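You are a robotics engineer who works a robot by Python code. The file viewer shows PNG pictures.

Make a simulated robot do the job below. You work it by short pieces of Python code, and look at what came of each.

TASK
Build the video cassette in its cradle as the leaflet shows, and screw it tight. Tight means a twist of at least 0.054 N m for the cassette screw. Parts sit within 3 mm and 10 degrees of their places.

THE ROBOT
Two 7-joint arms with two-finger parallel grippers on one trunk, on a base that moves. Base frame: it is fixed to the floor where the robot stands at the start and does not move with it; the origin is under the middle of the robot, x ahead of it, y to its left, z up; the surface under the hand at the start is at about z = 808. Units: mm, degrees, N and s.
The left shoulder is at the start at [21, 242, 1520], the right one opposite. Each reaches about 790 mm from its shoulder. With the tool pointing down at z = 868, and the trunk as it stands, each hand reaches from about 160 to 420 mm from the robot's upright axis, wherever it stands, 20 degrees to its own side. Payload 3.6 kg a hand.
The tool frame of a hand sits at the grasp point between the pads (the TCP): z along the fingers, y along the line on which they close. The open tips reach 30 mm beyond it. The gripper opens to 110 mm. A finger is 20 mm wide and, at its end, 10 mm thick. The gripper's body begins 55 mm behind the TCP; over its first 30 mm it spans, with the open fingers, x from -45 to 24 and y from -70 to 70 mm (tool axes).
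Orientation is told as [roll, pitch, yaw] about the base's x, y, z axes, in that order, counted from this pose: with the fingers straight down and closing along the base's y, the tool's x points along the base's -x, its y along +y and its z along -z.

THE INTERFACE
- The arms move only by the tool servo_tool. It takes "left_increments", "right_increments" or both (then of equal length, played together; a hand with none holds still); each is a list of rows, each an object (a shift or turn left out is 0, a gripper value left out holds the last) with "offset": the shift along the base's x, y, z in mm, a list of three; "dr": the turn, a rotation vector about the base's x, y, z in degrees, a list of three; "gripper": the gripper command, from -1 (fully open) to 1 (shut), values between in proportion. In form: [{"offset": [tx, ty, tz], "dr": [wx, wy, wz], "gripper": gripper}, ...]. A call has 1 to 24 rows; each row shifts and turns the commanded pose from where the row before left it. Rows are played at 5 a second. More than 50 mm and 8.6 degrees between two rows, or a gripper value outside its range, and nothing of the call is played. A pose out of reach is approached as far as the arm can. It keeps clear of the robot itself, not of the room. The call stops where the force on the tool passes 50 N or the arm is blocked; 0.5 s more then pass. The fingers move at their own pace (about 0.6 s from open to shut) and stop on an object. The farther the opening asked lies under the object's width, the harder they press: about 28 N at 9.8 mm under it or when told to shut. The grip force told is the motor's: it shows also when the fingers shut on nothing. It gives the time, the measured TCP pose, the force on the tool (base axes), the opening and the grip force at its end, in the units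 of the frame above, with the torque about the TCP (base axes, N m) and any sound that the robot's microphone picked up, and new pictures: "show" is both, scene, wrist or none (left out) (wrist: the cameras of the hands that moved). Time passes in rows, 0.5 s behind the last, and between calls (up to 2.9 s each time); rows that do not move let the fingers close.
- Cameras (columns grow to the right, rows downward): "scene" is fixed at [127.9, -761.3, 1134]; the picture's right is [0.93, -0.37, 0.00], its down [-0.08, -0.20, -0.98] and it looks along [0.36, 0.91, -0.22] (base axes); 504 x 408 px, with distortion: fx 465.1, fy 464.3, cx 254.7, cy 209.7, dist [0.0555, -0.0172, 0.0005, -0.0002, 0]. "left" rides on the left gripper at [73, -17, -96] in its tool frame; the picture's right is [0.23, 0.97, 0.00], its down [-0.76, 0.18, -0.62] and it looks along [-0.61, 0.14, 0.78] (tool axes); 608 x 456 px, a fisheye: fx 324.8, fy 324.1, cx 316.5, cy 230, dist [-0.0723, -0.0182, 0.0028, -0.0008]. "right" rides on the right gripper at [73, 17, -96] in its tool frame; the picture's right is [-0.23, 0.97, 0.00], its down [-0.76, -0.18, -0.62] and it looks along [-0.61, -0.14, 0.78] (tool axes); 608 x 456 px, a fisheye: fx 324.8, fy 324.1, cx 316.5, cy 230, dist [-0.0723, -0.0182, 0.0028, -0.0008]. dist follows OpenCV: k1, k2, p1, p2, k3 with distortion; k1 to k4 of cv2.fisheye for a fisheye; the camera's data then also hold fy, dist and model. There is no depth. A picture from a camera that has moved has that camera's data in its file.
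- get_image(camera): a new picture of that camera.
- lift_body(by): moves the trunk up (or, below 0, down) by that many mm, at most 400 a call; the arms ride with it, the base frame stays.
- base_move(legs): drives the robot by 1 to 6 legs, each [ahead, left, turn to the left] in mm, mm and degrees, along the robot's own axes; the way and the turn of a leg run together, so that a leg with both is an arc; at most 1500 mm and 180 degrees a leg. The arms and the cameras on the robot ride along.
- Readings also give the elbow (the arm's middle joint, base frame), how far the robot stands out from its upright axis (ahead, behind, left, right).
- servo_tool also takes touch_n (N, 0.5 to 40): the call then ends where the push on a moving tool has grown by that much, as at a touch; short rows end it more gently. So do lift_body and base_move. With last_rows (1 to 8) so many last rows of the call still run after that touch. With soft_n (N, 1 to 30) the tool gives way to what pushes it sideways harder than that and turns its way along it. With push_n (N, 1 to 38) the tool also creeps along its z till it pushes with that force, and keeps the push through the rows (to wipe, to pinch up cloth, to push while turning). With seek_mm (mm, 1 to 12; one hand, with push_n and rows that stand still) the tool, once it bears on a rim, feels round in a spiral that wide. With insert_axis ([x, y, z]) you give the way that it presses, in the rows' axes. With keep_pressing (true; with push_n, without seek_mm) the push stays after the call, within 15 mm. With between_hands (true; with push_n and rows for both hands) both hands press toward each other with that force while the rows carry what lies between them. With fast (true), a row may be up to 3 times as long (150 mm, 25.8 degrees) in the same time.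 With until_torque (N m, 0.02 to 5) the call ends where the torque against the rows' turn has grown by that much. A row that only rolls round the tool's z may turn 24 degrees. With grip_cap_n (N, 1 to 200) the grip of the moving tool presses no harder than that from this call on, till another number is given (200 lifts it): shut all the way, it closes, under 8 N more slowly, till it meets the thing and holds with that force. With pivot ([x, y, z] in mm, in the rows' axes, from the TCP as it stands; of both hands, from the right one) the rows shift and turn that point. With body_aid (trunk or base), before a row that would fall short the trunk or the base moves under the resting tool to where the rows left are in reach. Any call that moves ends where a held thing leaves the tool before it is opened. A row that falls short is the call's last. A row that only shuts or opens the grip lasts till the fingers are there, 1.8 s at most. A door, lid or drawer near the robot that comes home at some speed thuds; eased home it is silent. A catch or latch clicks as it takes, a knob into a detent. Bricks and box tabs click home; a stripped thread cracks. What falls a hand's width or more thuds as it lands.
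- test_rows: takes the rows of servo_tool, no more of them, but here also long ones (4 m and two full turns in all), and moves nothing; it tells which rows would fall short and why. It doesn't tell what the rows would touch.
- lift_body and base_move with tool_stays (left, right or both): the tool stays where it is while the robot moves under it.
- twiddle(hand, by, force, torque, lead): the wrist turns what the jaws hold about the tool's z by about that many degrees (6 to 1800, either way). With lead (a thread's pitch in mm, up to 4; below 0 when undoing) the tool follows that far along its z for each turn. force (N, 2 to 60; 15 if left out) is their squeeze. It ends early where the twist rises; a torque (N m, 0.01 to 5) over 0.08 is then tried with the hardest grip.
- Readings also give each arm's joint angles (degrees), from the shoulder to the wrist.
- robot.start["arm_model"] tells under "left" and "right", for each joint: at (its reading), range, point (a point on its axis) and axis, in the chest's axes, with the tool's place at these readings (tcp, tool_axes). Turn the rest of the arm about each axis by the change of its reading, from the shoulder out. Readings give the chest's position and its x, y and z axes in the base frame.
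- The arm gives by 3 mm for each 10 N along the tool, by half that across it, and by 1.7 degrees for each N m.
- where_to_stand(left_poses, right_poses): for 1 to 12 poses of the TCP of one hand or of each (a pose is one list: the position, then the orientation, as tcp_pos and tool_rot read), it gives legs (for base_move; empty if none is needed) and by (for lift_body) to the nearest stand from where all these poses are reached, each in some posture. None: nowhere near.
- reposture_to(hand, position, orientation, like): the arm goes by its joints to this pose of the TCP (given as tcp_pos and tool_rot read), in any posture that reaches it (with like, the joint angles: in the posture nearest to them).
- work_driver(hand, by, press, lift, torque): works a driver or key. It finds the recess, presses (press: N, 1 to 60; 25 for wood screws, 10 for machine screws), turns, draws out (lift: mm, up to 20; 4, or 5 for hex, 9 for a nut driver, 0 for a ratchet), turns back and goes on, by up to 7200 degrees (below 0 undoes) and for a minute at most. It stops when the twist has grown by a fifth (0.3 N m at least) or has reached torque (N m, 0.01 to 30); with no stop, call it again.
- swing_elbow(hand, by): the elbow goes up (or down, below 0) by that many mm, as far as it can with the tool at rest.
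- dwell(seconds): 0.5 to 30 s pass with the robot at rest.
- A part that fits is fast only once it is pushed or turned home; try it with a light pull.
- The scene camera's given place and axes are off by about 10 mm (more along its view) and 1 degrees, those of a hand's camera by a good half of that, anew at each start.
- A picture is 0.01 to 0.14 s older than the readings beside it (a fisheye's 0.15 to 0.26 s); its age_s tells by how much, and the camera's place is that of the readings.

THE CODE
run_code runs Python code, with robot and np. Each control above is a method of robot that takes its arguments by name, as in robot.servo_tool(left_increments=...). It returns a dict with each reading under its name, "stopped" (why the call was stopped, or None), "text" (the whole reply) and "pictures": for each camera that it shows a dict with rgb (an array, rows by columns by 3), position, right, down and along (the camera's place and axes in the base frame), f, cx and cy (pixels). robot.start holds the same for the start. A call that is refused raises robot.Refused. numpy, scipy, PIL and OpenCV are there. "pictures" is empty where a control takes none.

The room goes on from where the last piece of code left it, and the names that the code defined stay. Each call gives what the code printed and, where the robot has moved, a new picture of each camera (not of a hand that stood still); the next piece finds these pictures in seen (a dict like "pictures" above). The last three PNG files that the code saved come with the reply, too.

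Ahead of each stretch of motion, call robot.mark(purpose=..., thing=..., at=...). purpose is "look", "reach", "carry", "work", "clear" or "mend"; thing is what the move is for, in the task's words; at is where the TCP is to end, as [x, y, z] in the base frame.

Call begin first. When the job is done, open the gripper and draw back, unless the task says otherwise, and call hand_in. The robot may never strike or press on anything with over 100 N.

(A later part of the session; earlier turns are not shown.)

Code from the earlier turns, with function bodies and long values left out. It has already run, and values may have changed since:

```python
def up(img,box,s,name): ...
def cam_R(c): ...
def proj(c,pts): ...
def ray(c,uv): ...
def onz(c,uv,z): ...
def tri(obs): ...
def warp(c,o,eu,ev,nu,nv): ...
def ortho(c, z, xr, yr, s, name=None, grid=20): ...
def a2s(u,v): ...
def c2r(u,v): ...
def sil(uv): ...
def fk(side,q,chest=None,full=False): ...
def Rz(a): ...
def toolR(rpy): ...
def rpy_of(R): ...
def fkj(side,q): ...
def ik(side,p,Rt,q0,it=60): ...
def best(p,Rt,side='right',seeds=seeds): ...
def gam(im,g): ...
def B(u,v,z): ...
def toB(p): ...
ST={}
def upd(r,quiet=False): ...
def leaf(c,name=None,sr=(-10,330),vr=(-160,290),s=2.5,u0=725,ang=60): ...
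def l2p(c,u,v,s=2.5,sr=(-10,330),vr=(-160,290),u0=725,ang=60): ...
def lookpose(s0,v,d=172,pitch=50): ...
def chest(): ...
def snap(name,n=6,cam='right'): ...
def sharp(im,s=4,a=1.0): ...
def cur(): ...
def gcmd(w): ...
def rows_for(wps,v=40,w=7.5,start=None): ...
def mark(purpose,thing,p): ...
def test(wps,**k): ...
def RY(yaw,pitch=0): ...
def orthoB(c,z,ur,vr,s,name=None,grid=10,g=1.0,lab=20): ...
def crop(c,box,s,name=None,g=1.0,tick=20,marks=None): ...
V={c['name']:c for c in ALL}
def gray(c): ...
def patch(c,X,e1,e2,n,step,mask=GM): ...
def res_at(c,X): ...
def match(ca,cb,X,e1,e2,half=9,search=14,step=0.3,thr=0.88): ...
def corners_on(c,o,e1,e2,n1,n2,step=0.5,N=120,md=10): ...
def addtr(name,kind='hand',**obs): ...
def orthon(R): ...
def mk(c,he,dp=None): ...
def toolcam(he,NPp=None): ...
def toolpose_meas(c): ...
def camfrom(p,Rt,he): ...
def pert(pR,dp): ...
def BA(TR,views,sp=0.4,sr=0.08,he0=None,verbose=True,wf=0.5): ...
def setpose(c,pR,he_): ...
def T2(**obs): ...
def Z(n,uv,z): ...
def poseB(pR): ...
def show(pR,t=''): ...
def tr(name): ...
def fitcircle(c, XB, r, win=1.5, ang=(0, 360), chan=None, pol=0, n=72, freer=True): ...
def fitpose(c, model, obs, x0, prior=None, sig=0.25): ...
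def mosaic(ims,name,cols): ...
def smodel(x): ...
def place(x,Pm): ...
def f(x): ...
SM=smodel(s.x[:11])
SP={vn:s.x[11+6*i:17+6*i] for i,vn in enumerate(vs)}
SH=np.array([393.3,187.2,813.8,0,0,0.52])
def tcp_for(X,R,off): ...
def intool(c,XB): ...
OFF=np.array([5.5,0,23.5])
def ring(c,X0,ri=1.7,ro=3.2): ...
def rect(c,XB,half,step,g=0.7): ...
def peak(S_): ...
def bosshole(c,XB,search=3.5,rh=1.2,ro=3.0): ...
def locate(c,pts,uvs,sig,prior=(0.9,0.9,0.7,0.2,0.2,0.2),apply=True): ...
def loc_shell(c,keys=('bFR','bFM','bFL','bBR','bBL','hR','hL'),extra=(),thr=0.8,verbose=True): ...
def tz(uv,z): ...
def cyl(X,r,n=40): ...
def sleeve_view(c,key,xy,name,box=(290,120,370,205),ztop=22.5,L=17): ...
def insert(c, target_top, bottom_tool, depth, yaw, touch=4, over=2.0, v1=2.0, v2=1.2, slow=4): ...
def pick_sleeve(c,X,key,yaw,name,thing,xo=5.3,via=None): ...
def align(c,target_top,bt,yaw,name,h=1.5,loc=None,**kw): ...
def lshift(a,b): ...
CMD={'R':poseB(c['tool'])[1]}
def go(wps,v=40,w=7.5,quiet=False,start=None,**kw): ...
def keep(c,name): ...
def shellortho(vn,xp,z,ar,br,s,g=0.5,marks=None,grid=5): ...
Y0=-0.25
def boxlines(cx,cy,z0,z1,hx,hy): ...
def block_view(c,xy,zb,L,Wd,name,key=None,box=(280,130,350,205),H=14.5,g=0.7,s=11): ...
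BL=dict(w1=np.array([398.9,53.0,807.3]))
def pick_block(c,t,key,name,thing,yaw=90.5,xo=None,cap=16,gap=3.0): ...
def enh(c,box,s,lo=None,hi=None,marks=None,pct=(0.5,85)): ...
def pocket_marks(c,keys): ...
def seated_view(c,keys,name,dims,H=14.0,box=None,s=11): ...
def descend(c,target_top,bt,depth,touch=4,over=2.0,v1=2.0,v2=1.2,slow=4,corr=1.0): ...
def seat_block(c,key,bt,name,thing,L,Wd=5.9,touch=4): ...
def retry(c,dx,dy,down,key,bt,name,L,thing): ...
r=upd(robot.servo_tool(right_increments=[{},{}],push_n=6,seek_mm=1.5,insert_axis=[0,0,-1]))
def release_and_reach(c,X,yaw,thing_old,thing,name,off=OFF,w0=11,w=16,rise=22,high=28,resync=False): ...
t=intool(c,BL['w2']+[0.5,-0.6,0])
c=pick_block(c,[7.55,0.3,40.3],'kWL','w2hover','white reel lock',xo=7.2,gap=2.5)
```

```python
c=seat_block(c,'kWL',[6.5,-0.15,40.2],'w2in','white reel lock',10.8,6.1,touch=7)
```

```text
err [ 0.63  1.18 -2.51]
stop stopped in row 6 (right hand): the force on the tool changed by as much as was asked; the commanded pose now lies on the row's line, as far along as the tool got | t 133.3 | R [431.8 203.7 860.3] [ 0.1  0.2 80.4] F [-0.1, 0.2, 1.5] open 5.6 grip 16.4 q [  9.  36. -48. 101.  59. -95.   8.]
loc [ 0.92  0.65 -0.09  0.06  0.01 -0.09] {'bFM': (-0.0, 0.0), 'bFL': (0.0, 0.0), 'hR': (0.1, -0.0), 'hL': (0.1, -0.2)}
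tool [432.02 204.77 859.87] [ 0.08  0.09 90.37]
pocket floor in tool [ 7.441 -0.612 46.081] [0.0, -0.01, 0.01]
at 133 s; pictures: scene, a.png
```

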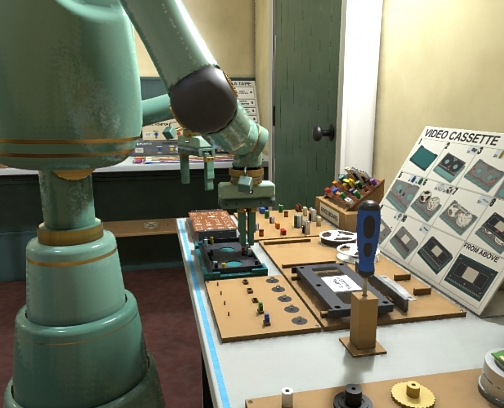

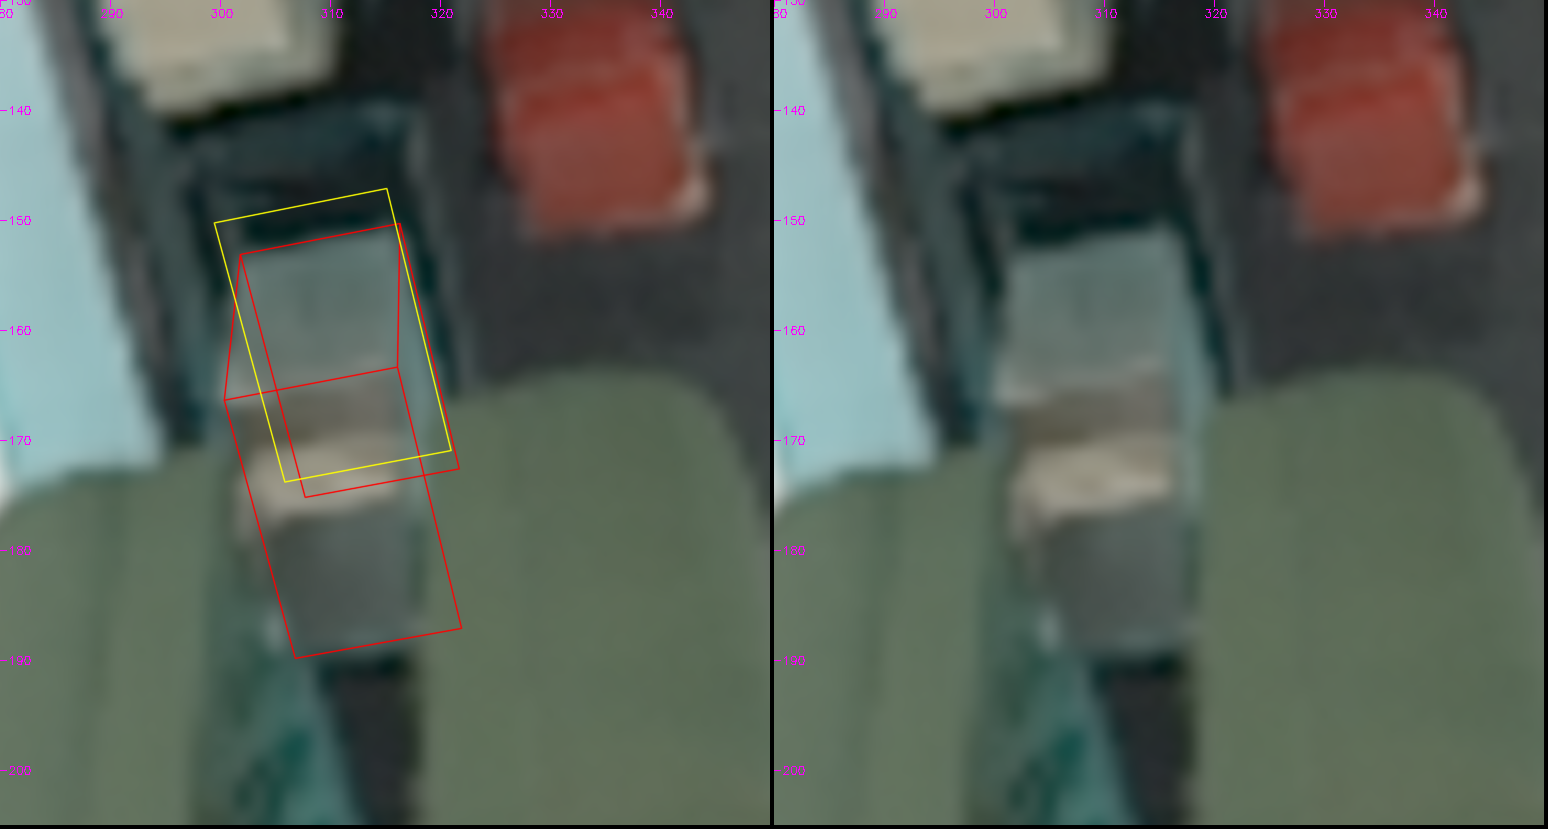

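```python
def slide_in(c,key,bt,name,L,Wd,thing,touch=7,gain=1.1):
    tg=place(SH,SM[key]);est=poseB(c['tool']);err=tg-(est[0]+est[1]@np.array(bt));print('err',np.round(err,2))
    p=est[0]+err*[gain,gain,0];mark('carry',thing,p+[0,0,err[2]-5.4])
    r=go([dict(p=p+[0,0,0.2],n=2),dict(p=p-[0,0,2],v=0.7),dict(p=p+[0,0,err[2]-8],v=1.0)],start=est,touch_n=touch)
    c=snap(name);loc_shell(c);t=intool(c,tg-[0,0,5.4]);print('pocket floor in tool',t,ST['right_torque'])
    block_view(c,bt,bt[2],L,Wd,'a.png',key=key,g=0.55,H=13);return c
c=slide_in(c,'kWL',[6.5,-0.15,40.4],'w2in2',10.8,6.1,'white reel lock',gain=0.95)
```

```text
err [ 0.46 -0.95 -0.28]
stop stopped in row 13 (right hand): the force on the tool changed by as much as was asked; the commanded pose now lies on the row's line, as far along as the tool got | t 136.5 | R [432.7 201.8 856. ] [ 0.1  0.2 80.4] F [0.5, 1.1, 0.9] open 5.6 grip 17.2 q [  9.  36. -48. 100.  58. -94.   7.]
loc [ 0.53  0.8   0.2   0.05  0.02 -0.04] {'bFM': (-0.0, 0.0), 'bFL': (0.0, 0.0), 'hL': (0.0, -0.1)}
tool [432.75 203.43 854.96] [ 0.1   0.14 90.38]
pocket floor in tool [ 6.066  0.116 41.171] [-0.05, 0.02, 0.01]
at 136 s; pictures: scene, right, a.png
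```

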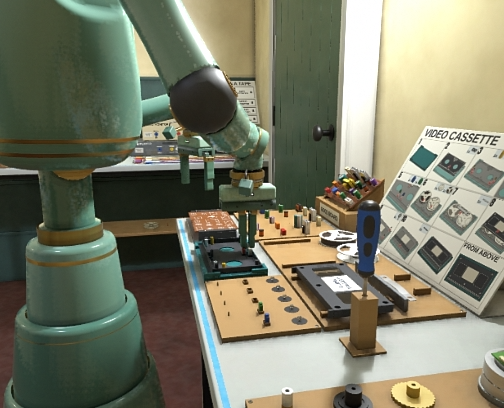

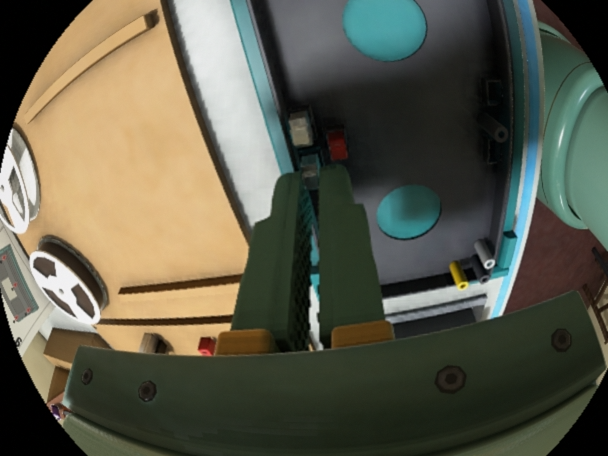

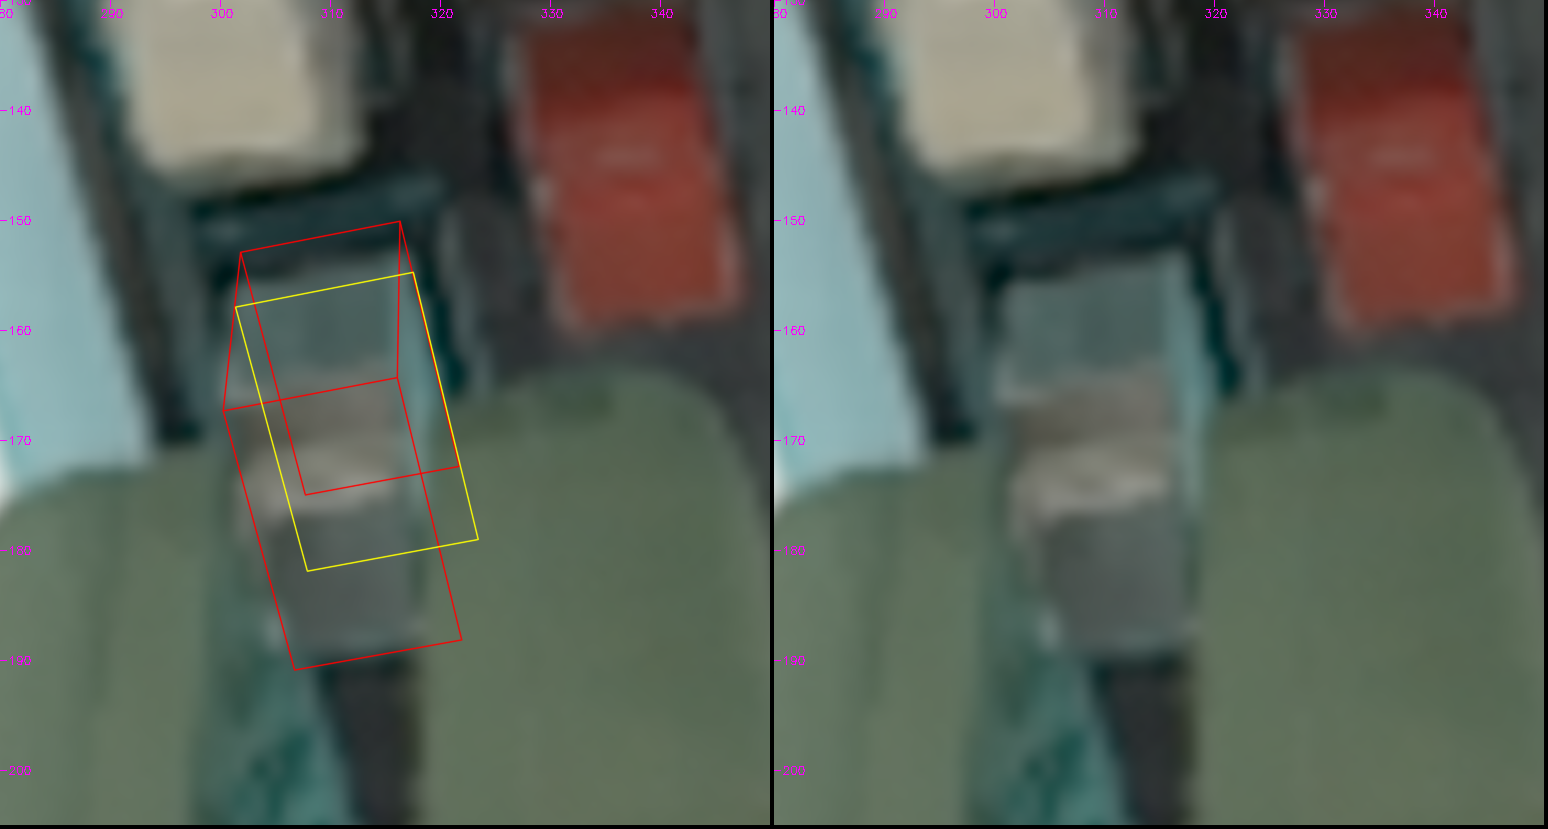

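```python
c=release_and_reach(c,BL['green']+[0.5,-0.6,0],90.5,'white reel lock','green pad','gpre',off=[5.0,Y0,42])
seated_view(V['gpre_prev'],['kWR','kR','kWL'],'b.png',[(10.8,6.1),(7.4,6),(10.8,6.1)],H=13,s=8)
t=intool(c,BL['green']+[0.5,-0.6,0]);print(t)
block_view(c,t,t[2]-1.2,9.6,5.8,'a.png',H=13)
```

```text
loc [ 0.48  0.32 -1.32 -0.   -0.09  0.  ] {'bFM': (-0.1, 0.0), 'bFL': (0.0, -0.0), 'hR': (0.3, 0.0)}
tool [432.   202.96 875.  ] [-0.05  0.16 90.46]
stop None | t 140.8 | R [400.2 -64.3 849.7] [ 0.1  0.2 80.4] F [-1.0, 0.3, -0.6] open 16.6 grip 0.1 q [-20.  73. -41. 102.  56. -44. -16.]
 [400.56 -63.18 849.61] [ 0.12  0.22 90.44]
[400.363 -62.596 849.3  ]
[ 4.249 -0.151 42.323]
at 141 s; pictures: scene, right, b.png, a.png
```

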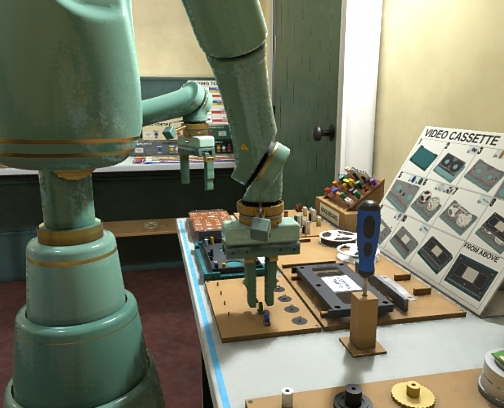

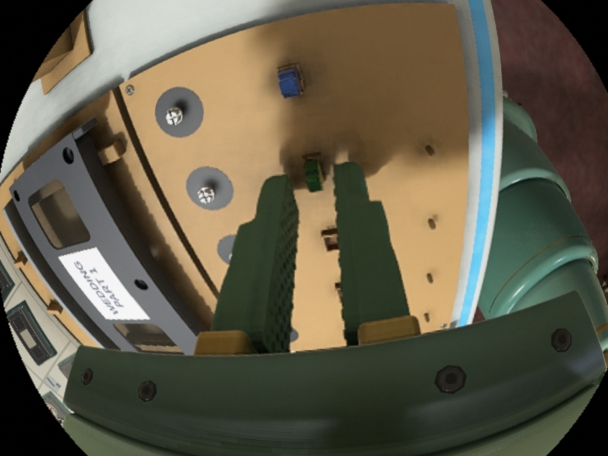

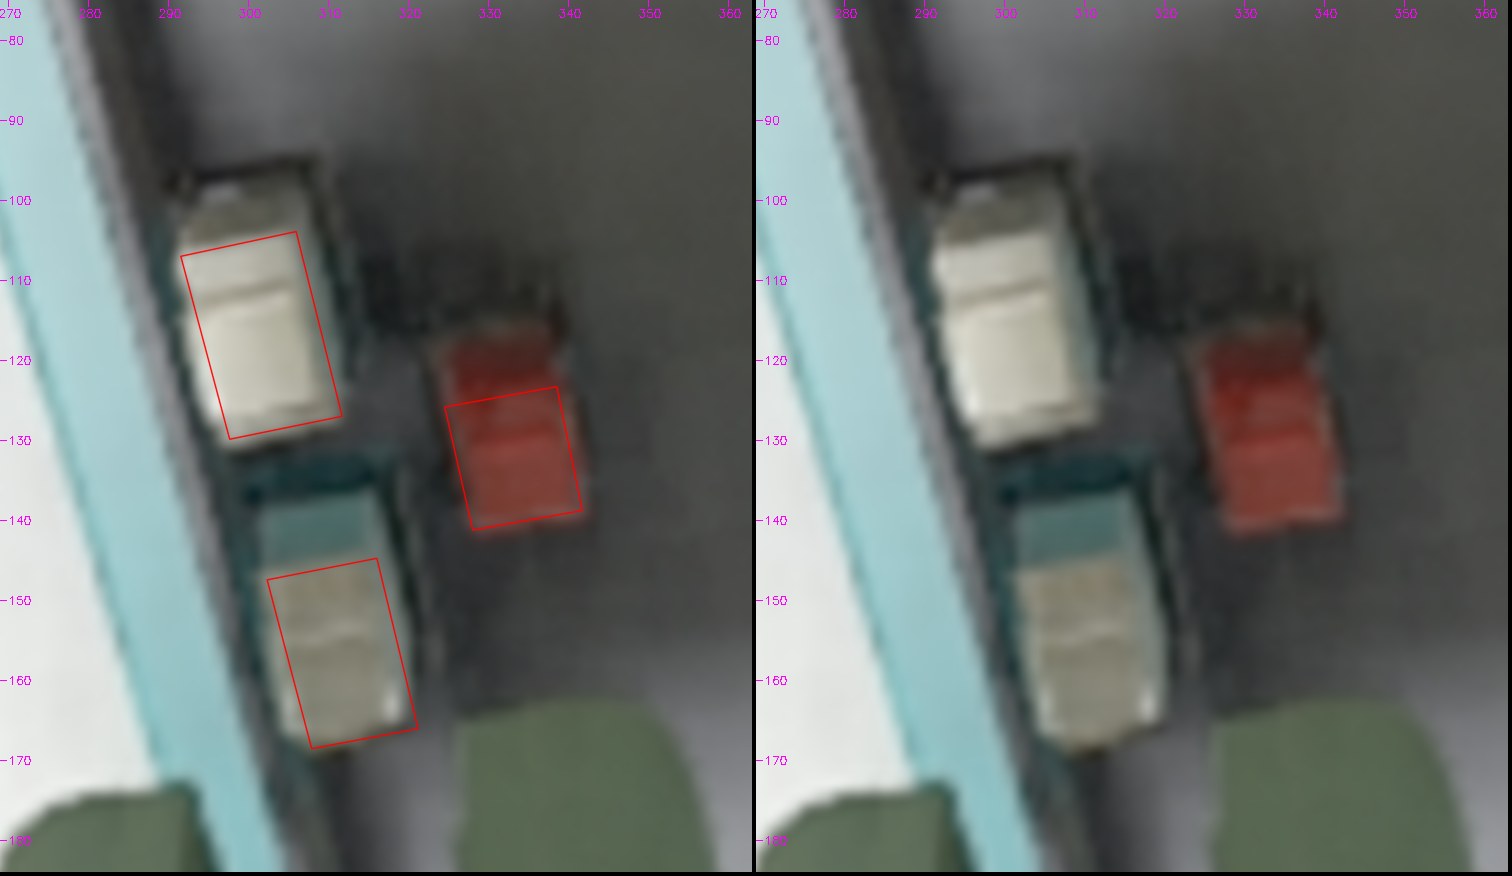

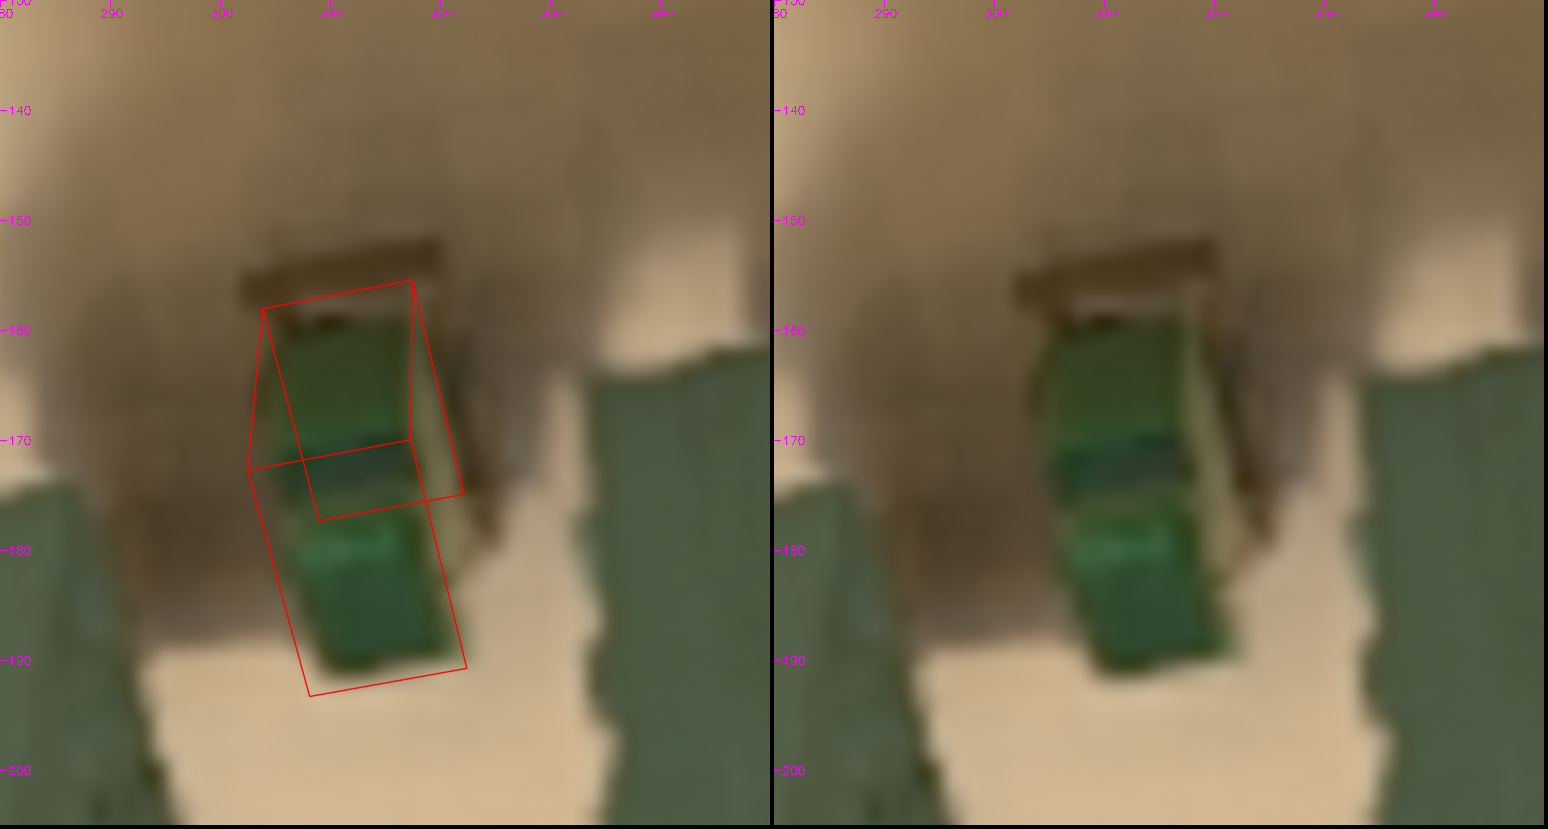

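```python
c=pick_block(c,[4.65,0.25,41.0],'kG','ghover','green pad',gap=2.5)
block_view(c,(4.65,-0.15),41.0,9.1,5.1,'a.png',key='kG',g=0.5,H=13)
```

```text
stop None | t 142.5 | R [399.9 -62.7 850.3] [ 0.1  0.1 80.4] F [0.4, -0.2, 1.4] open 4.4 grip 16.7 q [-20.  73. -41. 102.  56. -44. -16.]
stop None | t 146.1 | R [349.2 206.2 863.3] [ 0.1  0.1 80.4] F [0.2, -0.5, 0.0] open 4.4 grip 16.8 q [ -1.  35. -50. 111.  51. -98.  17.]
loc [ 0.44  0.48  1.38 -0.14  0.04  0.11] {'bFM': (-0.1, 0.1), 'bBR': (-0.0, -0.2), 'bBL': (0.2, -0.0), 'hR': (-0.8, 0.4), 'hL': (0.2, -0.1)}
tool [349.77 206.29 863.71] [ 0.14  0.25 90.57]
pocket in tool [ 5.289 -1.504 44.53 ]
at 146 s; pictures: scene, right, a.png
```

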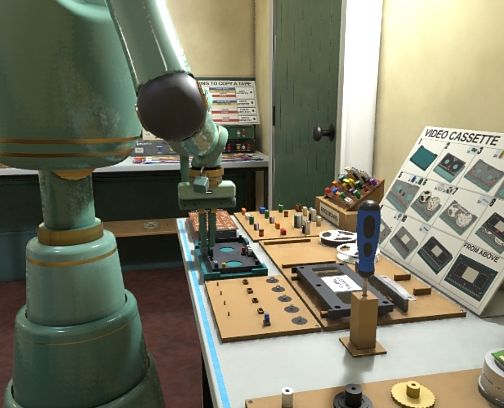

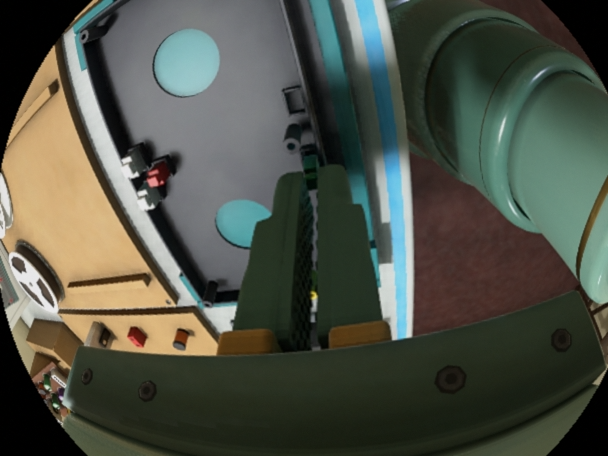

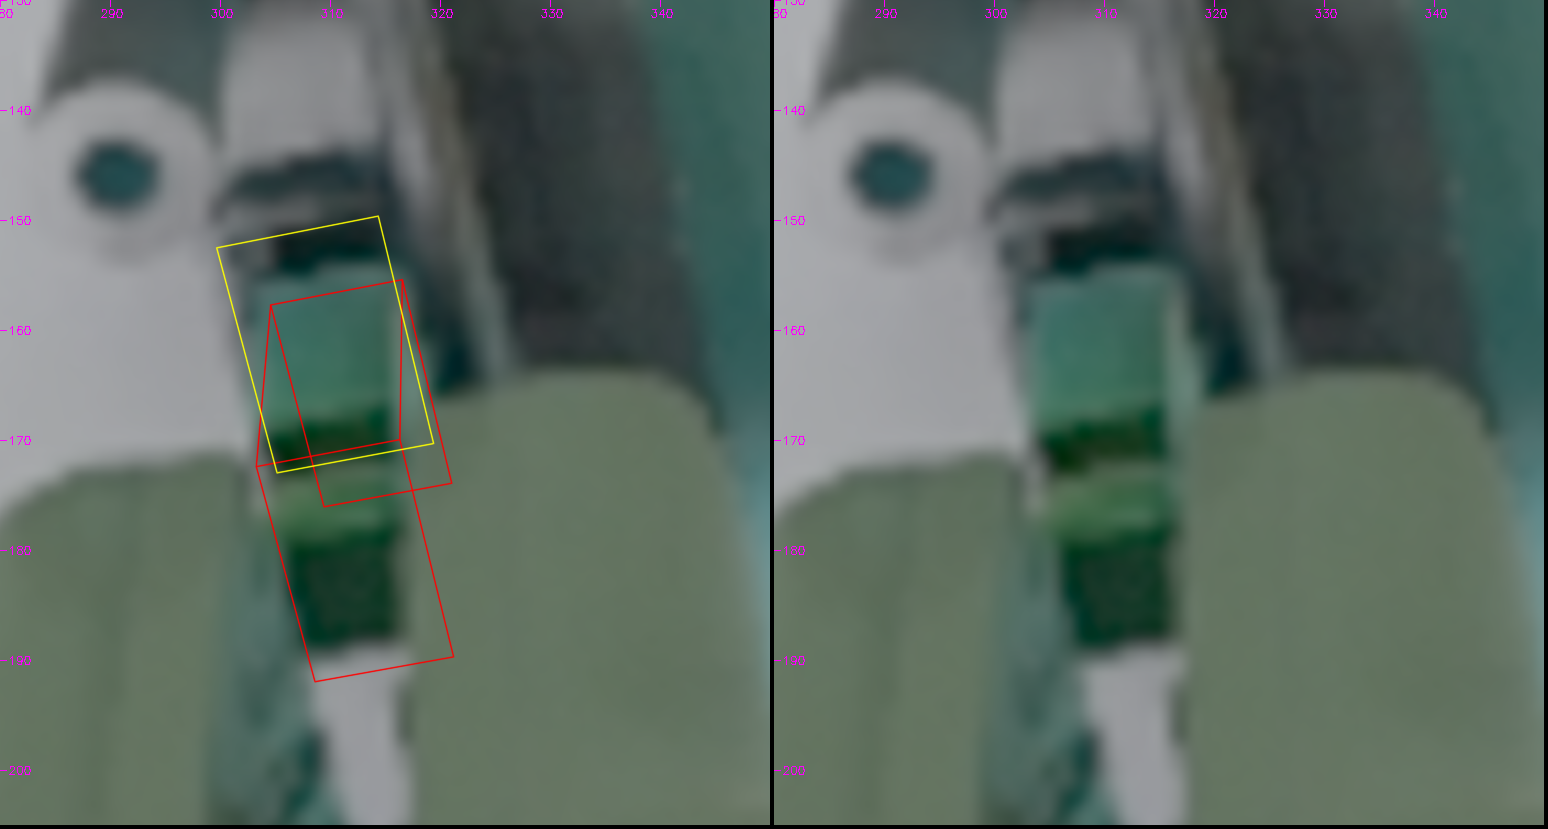

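```python
c=snap('ghover',20);loc_shell(c)
mosaic([shellortho('ghover',SH,5.0,(-52,-32),(-25,25),24,grid=2),shellortho('w1hover',SH,5.0,(-52,-32),(-25,25),24,grid=2),shellortho('shellpre',SP['shellpre'],5.0,(-52,-32),(-25,25),24,grid=2)],'a.png',1)
```

```text
loc [ 0.44  0.49  1.36 -0.14  0.03  0.11] {'bFM': (-0.1, 0.1), 'bBR': (-0.0, -0.2), 'bBL': (0.2, -0.0), 'hR': (-0.8, 0.4), 'hL': (0.0, -0.2)}
tool [349.77 206.29 863.69] [ 0.13  0.25 90.57]
at 146 s; pictures: a.png
```

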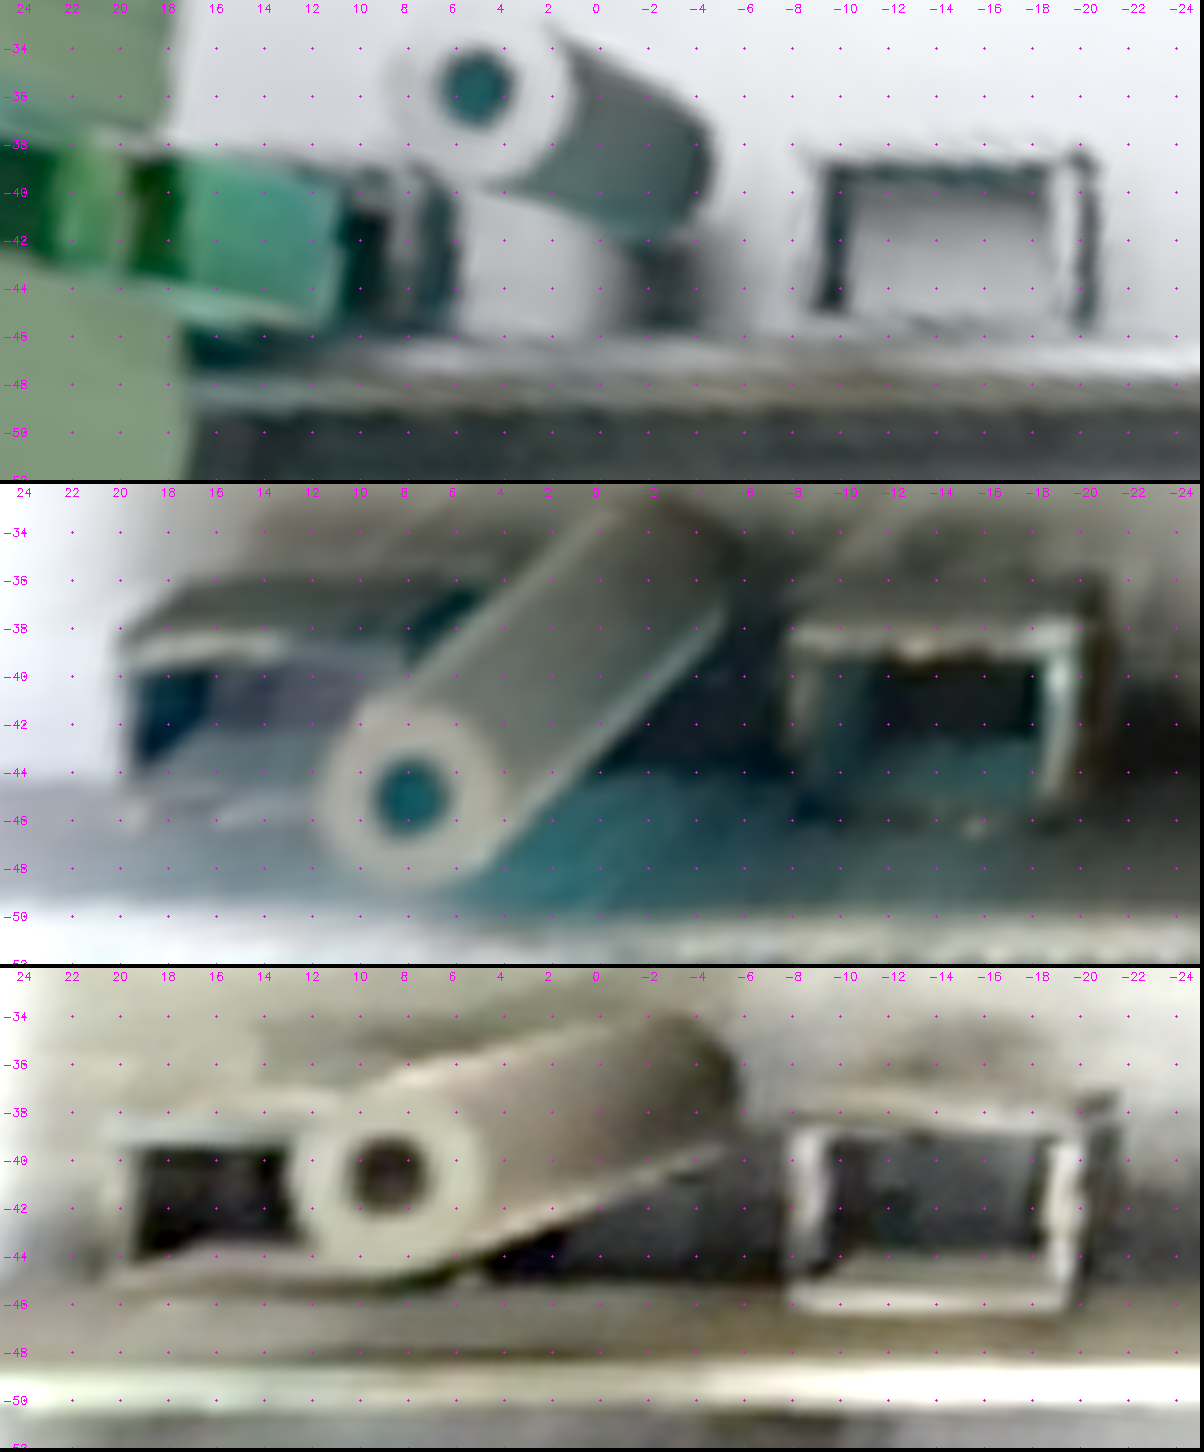

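```python
SM.update(kG=np.array([-42.15,13.95,5.0]),kB=np.array([-42.15,-13.95,5.0]))
def seat2(c,key,bt,name,thing,L,Wd,yaw=90.5):
    tg=place(SH,SM[key]);est=poseB(c['tool']);err=tg-(est[0]+est[1]@np.array(bt));print('err',np.round(err,2))
    mark('carry',thing,est[0]+err-[0,0,5])
    if np.hypot(*err[:2])>0.35:
        r=go([dict(p=est[0]+err*[0.9,0.9,1]+[0,0,1.3],v=1.5),dict(n=1)],start=est)
        c=snap(name+'a');loc_shell(c);est=poseB(c['tool']);err=tg-(est[0]+est[1]@np.array(bt));print('err',np.round(err,2))
    p=est[0]+err*[0.9,0.9,0]
    r=go([dict(p=p+[0,0,min(0,err[2]+0.8)]),dict(p=p+[0,0,err[2]-8],v=1.0)],start=est,touch_n=7)
    c=snap(name);loc_shell(c);t=intool(c,tg-[0,0,5]);print('pocket floor in tool',t,ST['right_torque'])
    block_view(c,bt,bt[2],L,Wd,'a.png',key=key,g=0.55,H=13);return c
c=seat2(c,'kG',[5.4,-0.25,41.5],'gin','green pad',9.1,5.1)
```

```text
err [ 1.04  0.05 -3.42]
stop None | t 146.9 | R [351.5 205.8 861.6] [ 0.1  0.2 80.4] F [0.7, 0.7, 0.2] open 4.4 grip 17.1 q [ -0.  35. -50. 110.  50. -98.  17.]
loc [ 0.34  0.28  0.34 -0.07  0.08  0.04] {'bFM': (-0.1, 0.1), 'bBR': (0.0, -0.1), 'bBL': (0.1, -0.0), 'hR': (-0.8, 0.3), 'hL': (0.3, -0.0)}
tool [351.58 205.9  860.99] [ 0.16  0.27 90.53]
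err [-0.74  0.47 -0.71]
stop stopped in row 10 (right hand): the force on the tool changed by as much as was asked; the commanded pose now lies on the row's line, as far along as the tool got | t 149.4 | R [352.4 205.5 855.8] [ 0.1  0.1 80.4] F [1.1, 0.1, 1.0] open 4.4 grip 16.9 q [ -0.  35. -50. 109.  50. -97.  16.]
loc [-0.03  0.68  0.63 -0.04 -0.05  0.27] {'bBR': (0.0, -0.1), 'bBL': (0.1, 0.0), 'hR': (-0.7, 0.5), 'hL': (0.1, 0.0)}
tool [351.4  206.25 855.42] [ 0.07  0.17 90.71]
pocket floor in tool [ 5.352  0.396 41.64 ] [0.0, -0.02, 0.01]
at 149 s; pictures: scene, right, a.png
```

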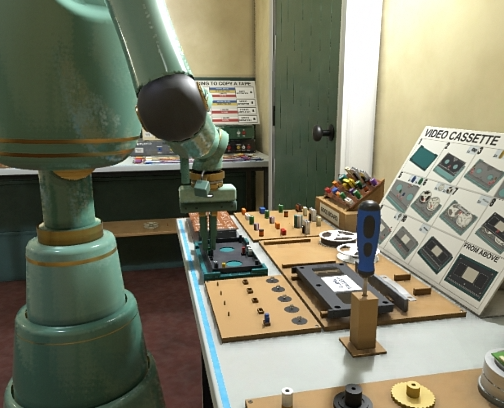

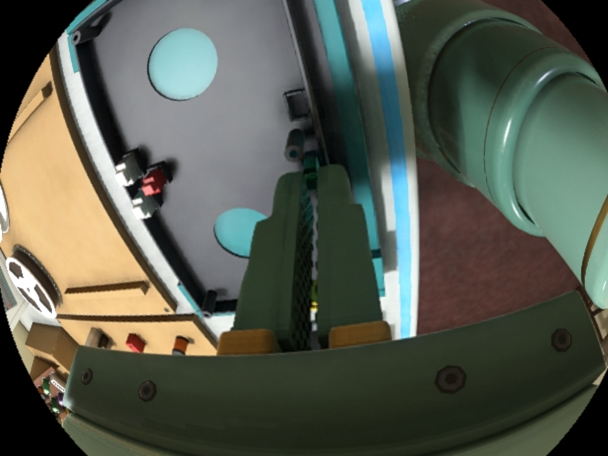

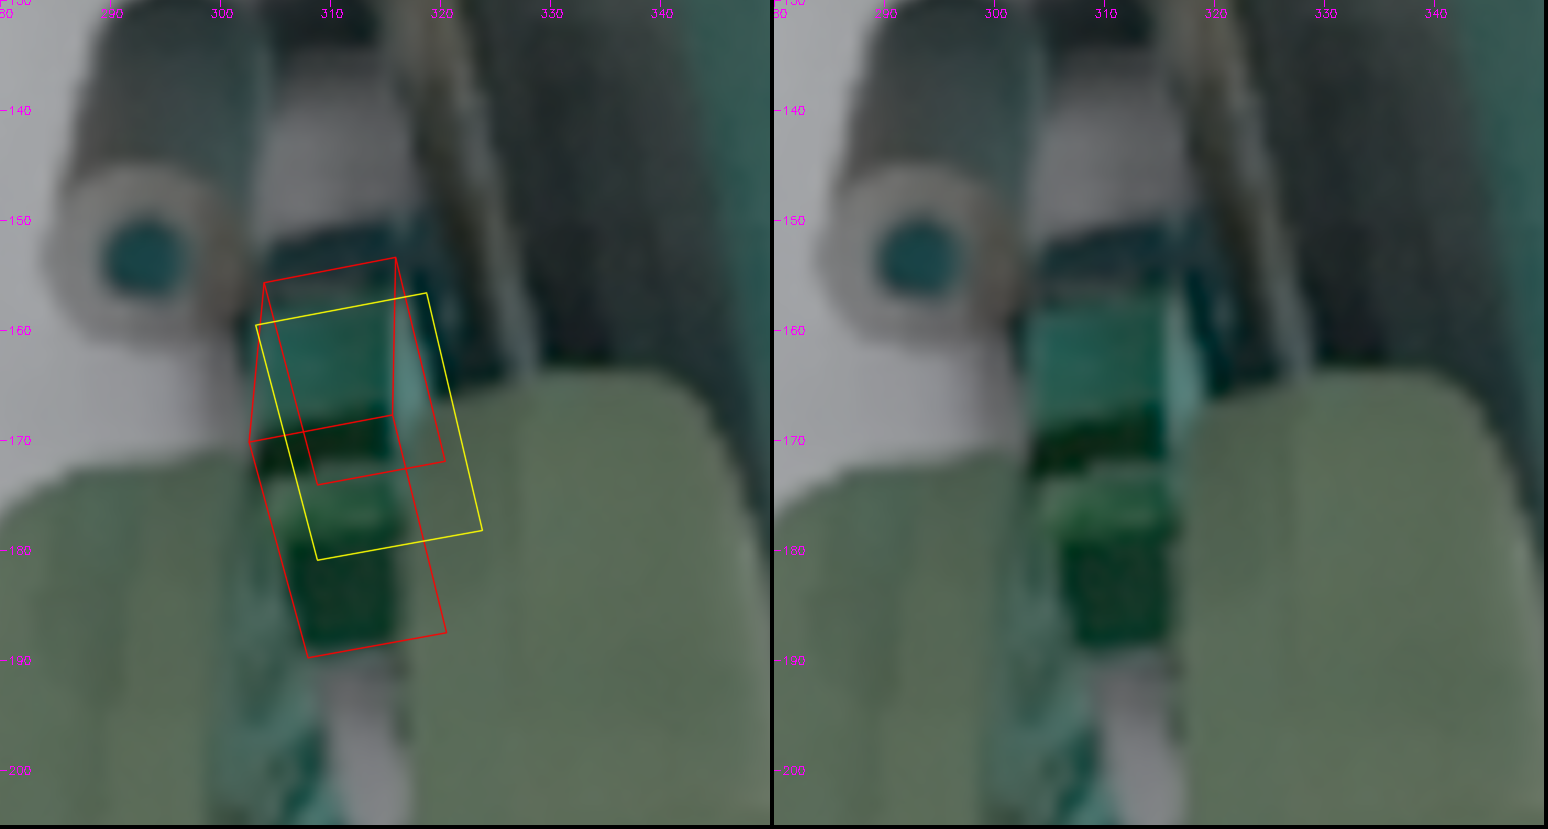

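```python
Xb=BL['blue']+[-0.3,-0.9,0]
c=release_and_reach(c,Xb,90.5,'green pad','blue pad','bpre',off=[-2.8,Y0,42],w0=10)
seated_view(V['bpre_prev'],['kG'],'b.png',[(9.1,5.1)],H=13,s=8)
t=intool(c,Xb);print(t)
block_view(c,t,t[2]-1.0,9.1,5.1,'a.png',H=13,box=(285,145,350,220))
```

```text
loc [ 0.62 -0.1  -0.57 -0.14  0.06  0.17] {'bFM': (0.0, -0.0), 'bBR': (0.0, -0.0), 'bBL': (-0.0, -0.1), 'hR': (-0.7, 0.4), 'hL': (0.5, -0.0)}
tool [351.2  205.04 875.85] [ 0.09  0.24 90.64]
stop None | t 154.2 | R [ 399.5 -110.5  849.7] [ 0.1  0.1 80.4] F [0.3, 0.3, -0.5] open 16.4 grip 0.0 q [-22.  78. -44.  97.  60. -34. -24.]
 [ 400.27 -109.    849.37] [ 0.07  0.09 90.47]
[ 400.05  -110.693  849.3  ]
[-1.173 -0.06  42.066]
at 154 s; pictures: scene, right, b.png, a.png
```

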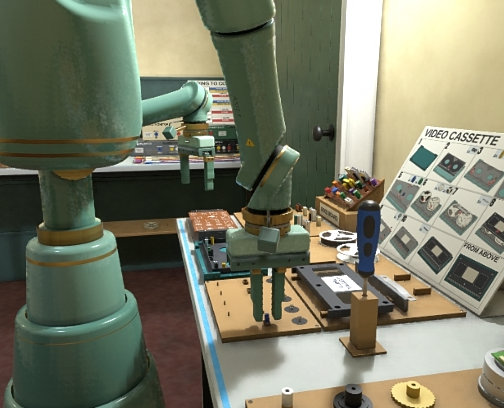

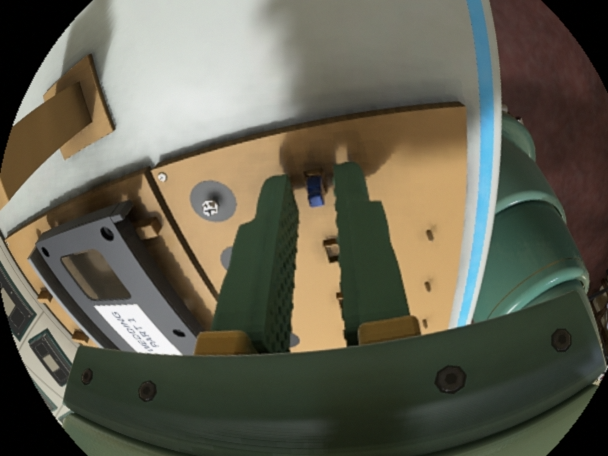

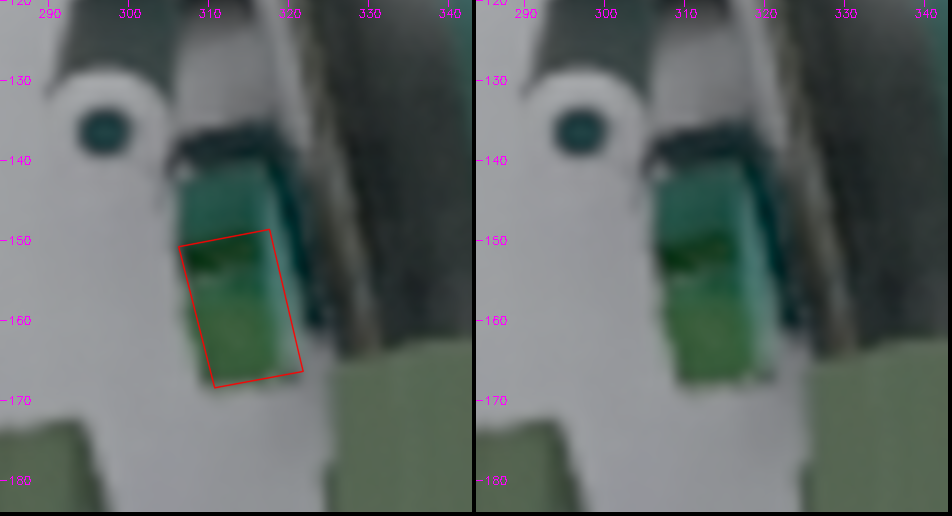

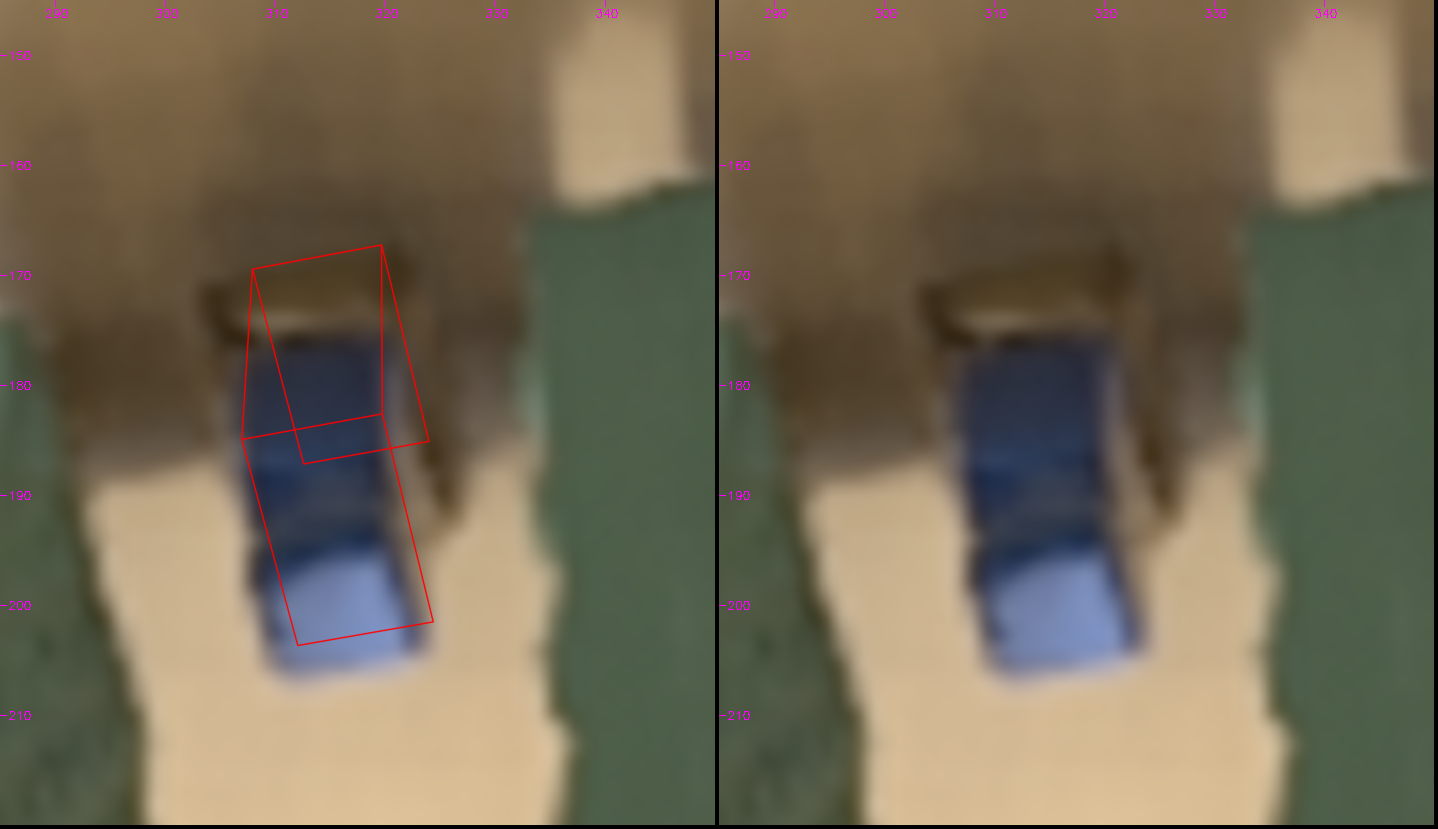

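```python
c=pick_block(c,[-2.9,-0.7,41.0],'kB','bhover','blue pad',gap=2.5)
block_view(c,(-2.9,-0.25),41.0,9.1,5.1,'a.png',key='kB',g=0.5,H=13,box=(285,145,350,220))
```

```text
stop None | t 155.7 | R [ 399.6 -110.7  849.5] [ 0.2  0.1 80.4] F [-0.6, 0.2, 0.3] open 5.0 grip 16.9 q [-22.  78. -44.  96.  60. -34. -24.]
stop None | t 159.4 | R [350.5 168.3 862.3] [ 0.2  0.1 80.4] F [-0.5, 0.1, 0.9] open 5.0 grip 16.5 q [ -4.  42. -48. 114.  50. -93.  15.]
loc [ 0.06  0.28  1.1  -0.08 -0.1   0.09] {'bFR': (0.0, -0.0), 'bBR': (-0.0, 0.0)}
tool [350.76 168.65 862.51] [ 0.1   0.14 90.53]
pocket in tool [-4.316 -0.627 43.703]
at 159 s; pictures: scene, right, a.png
```

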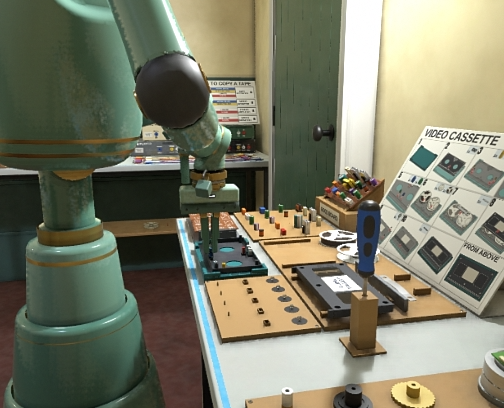

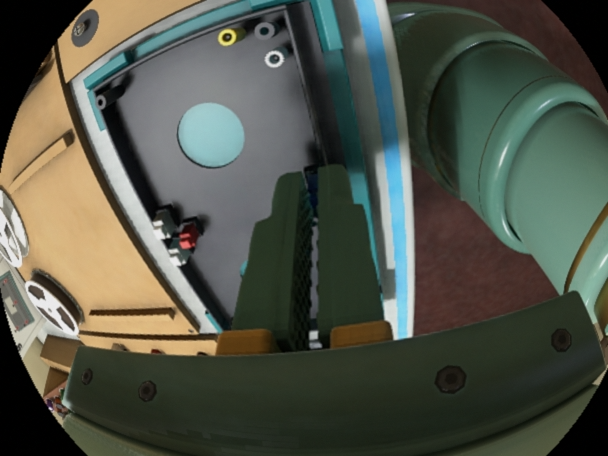

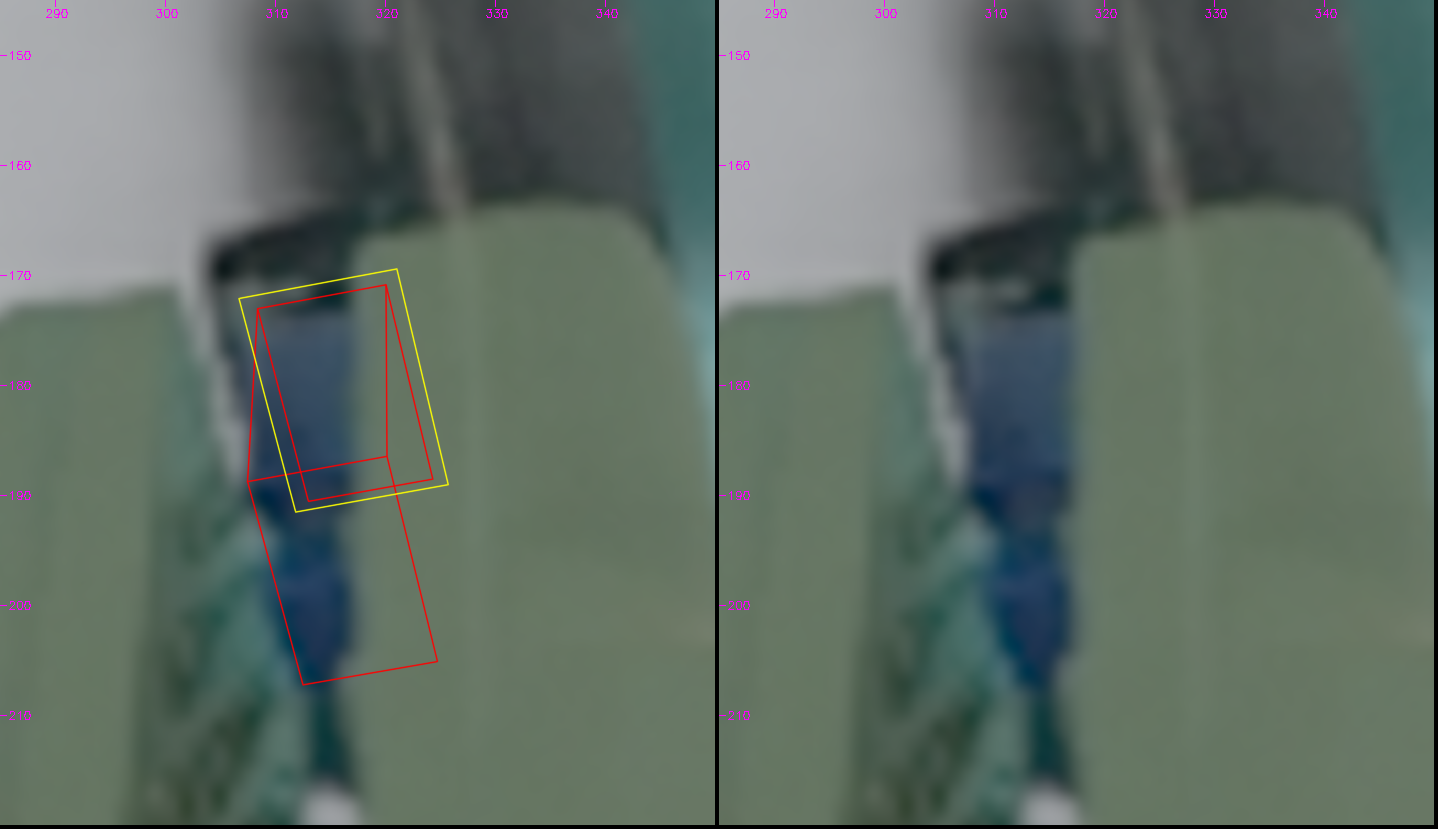

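```python
c=seat2(c,'kB',[-3.4,-0.2,41.0],'bin','blue pad',9.1,5.1)
block_view(c,(-3.4,-0.25),41.0,9.1,5.1,'a.png',key='kB',g=0.5,H=13,box=(285,145,350,220))
```

```text
err [ 0.41  0.91 -2.71]
stop None | t 160.1 | R [350.4 169.3 860.8] [ 0.2  0.1 80.4] F [-0.1, -0.4, 0.8] open 5.0 grip 16.8 q [ -4.  41. -48. 113.  50. -93.  15.]
loc [ 0.53 -0.61  0.94 -0.1  -0.09  0.08] {'bFR': (0.0, -0.0), 'bBR': (-0.0, 0.0)}
tool [351.23 169.23 860.79] [ 0.07  0.17 90.57]
err [-0.07  0.35 -0.98]
stop stopped in row 6 (right hand): the force on the tool changed by as much as was asked; the commanded pose now lies on the row's line, as far along as the tool got | t 161.8 | R [350.7 169.1 858.9] [ 0.2  0.1 80.4] F [-1.3, -0.5, 1.3] open 5.0 grip 17.8 q [ -4.  41. -48. 113.  50. -93.  14.]
loc [ 0.76 -0.38  0.28 -0.04 -0.04  0.1 ] {'bFR': (-0.0, -0.0), 'bBR': (-0.0, 0.0)}
tool [351.63 168.55 859.24] [ 0.12  0.15 90.56]
pocket floor in tool [-4.443  0.211 45.431] [-0.05, -0.02, 0.0]
at 162 s; pictures: scene, a.png
```

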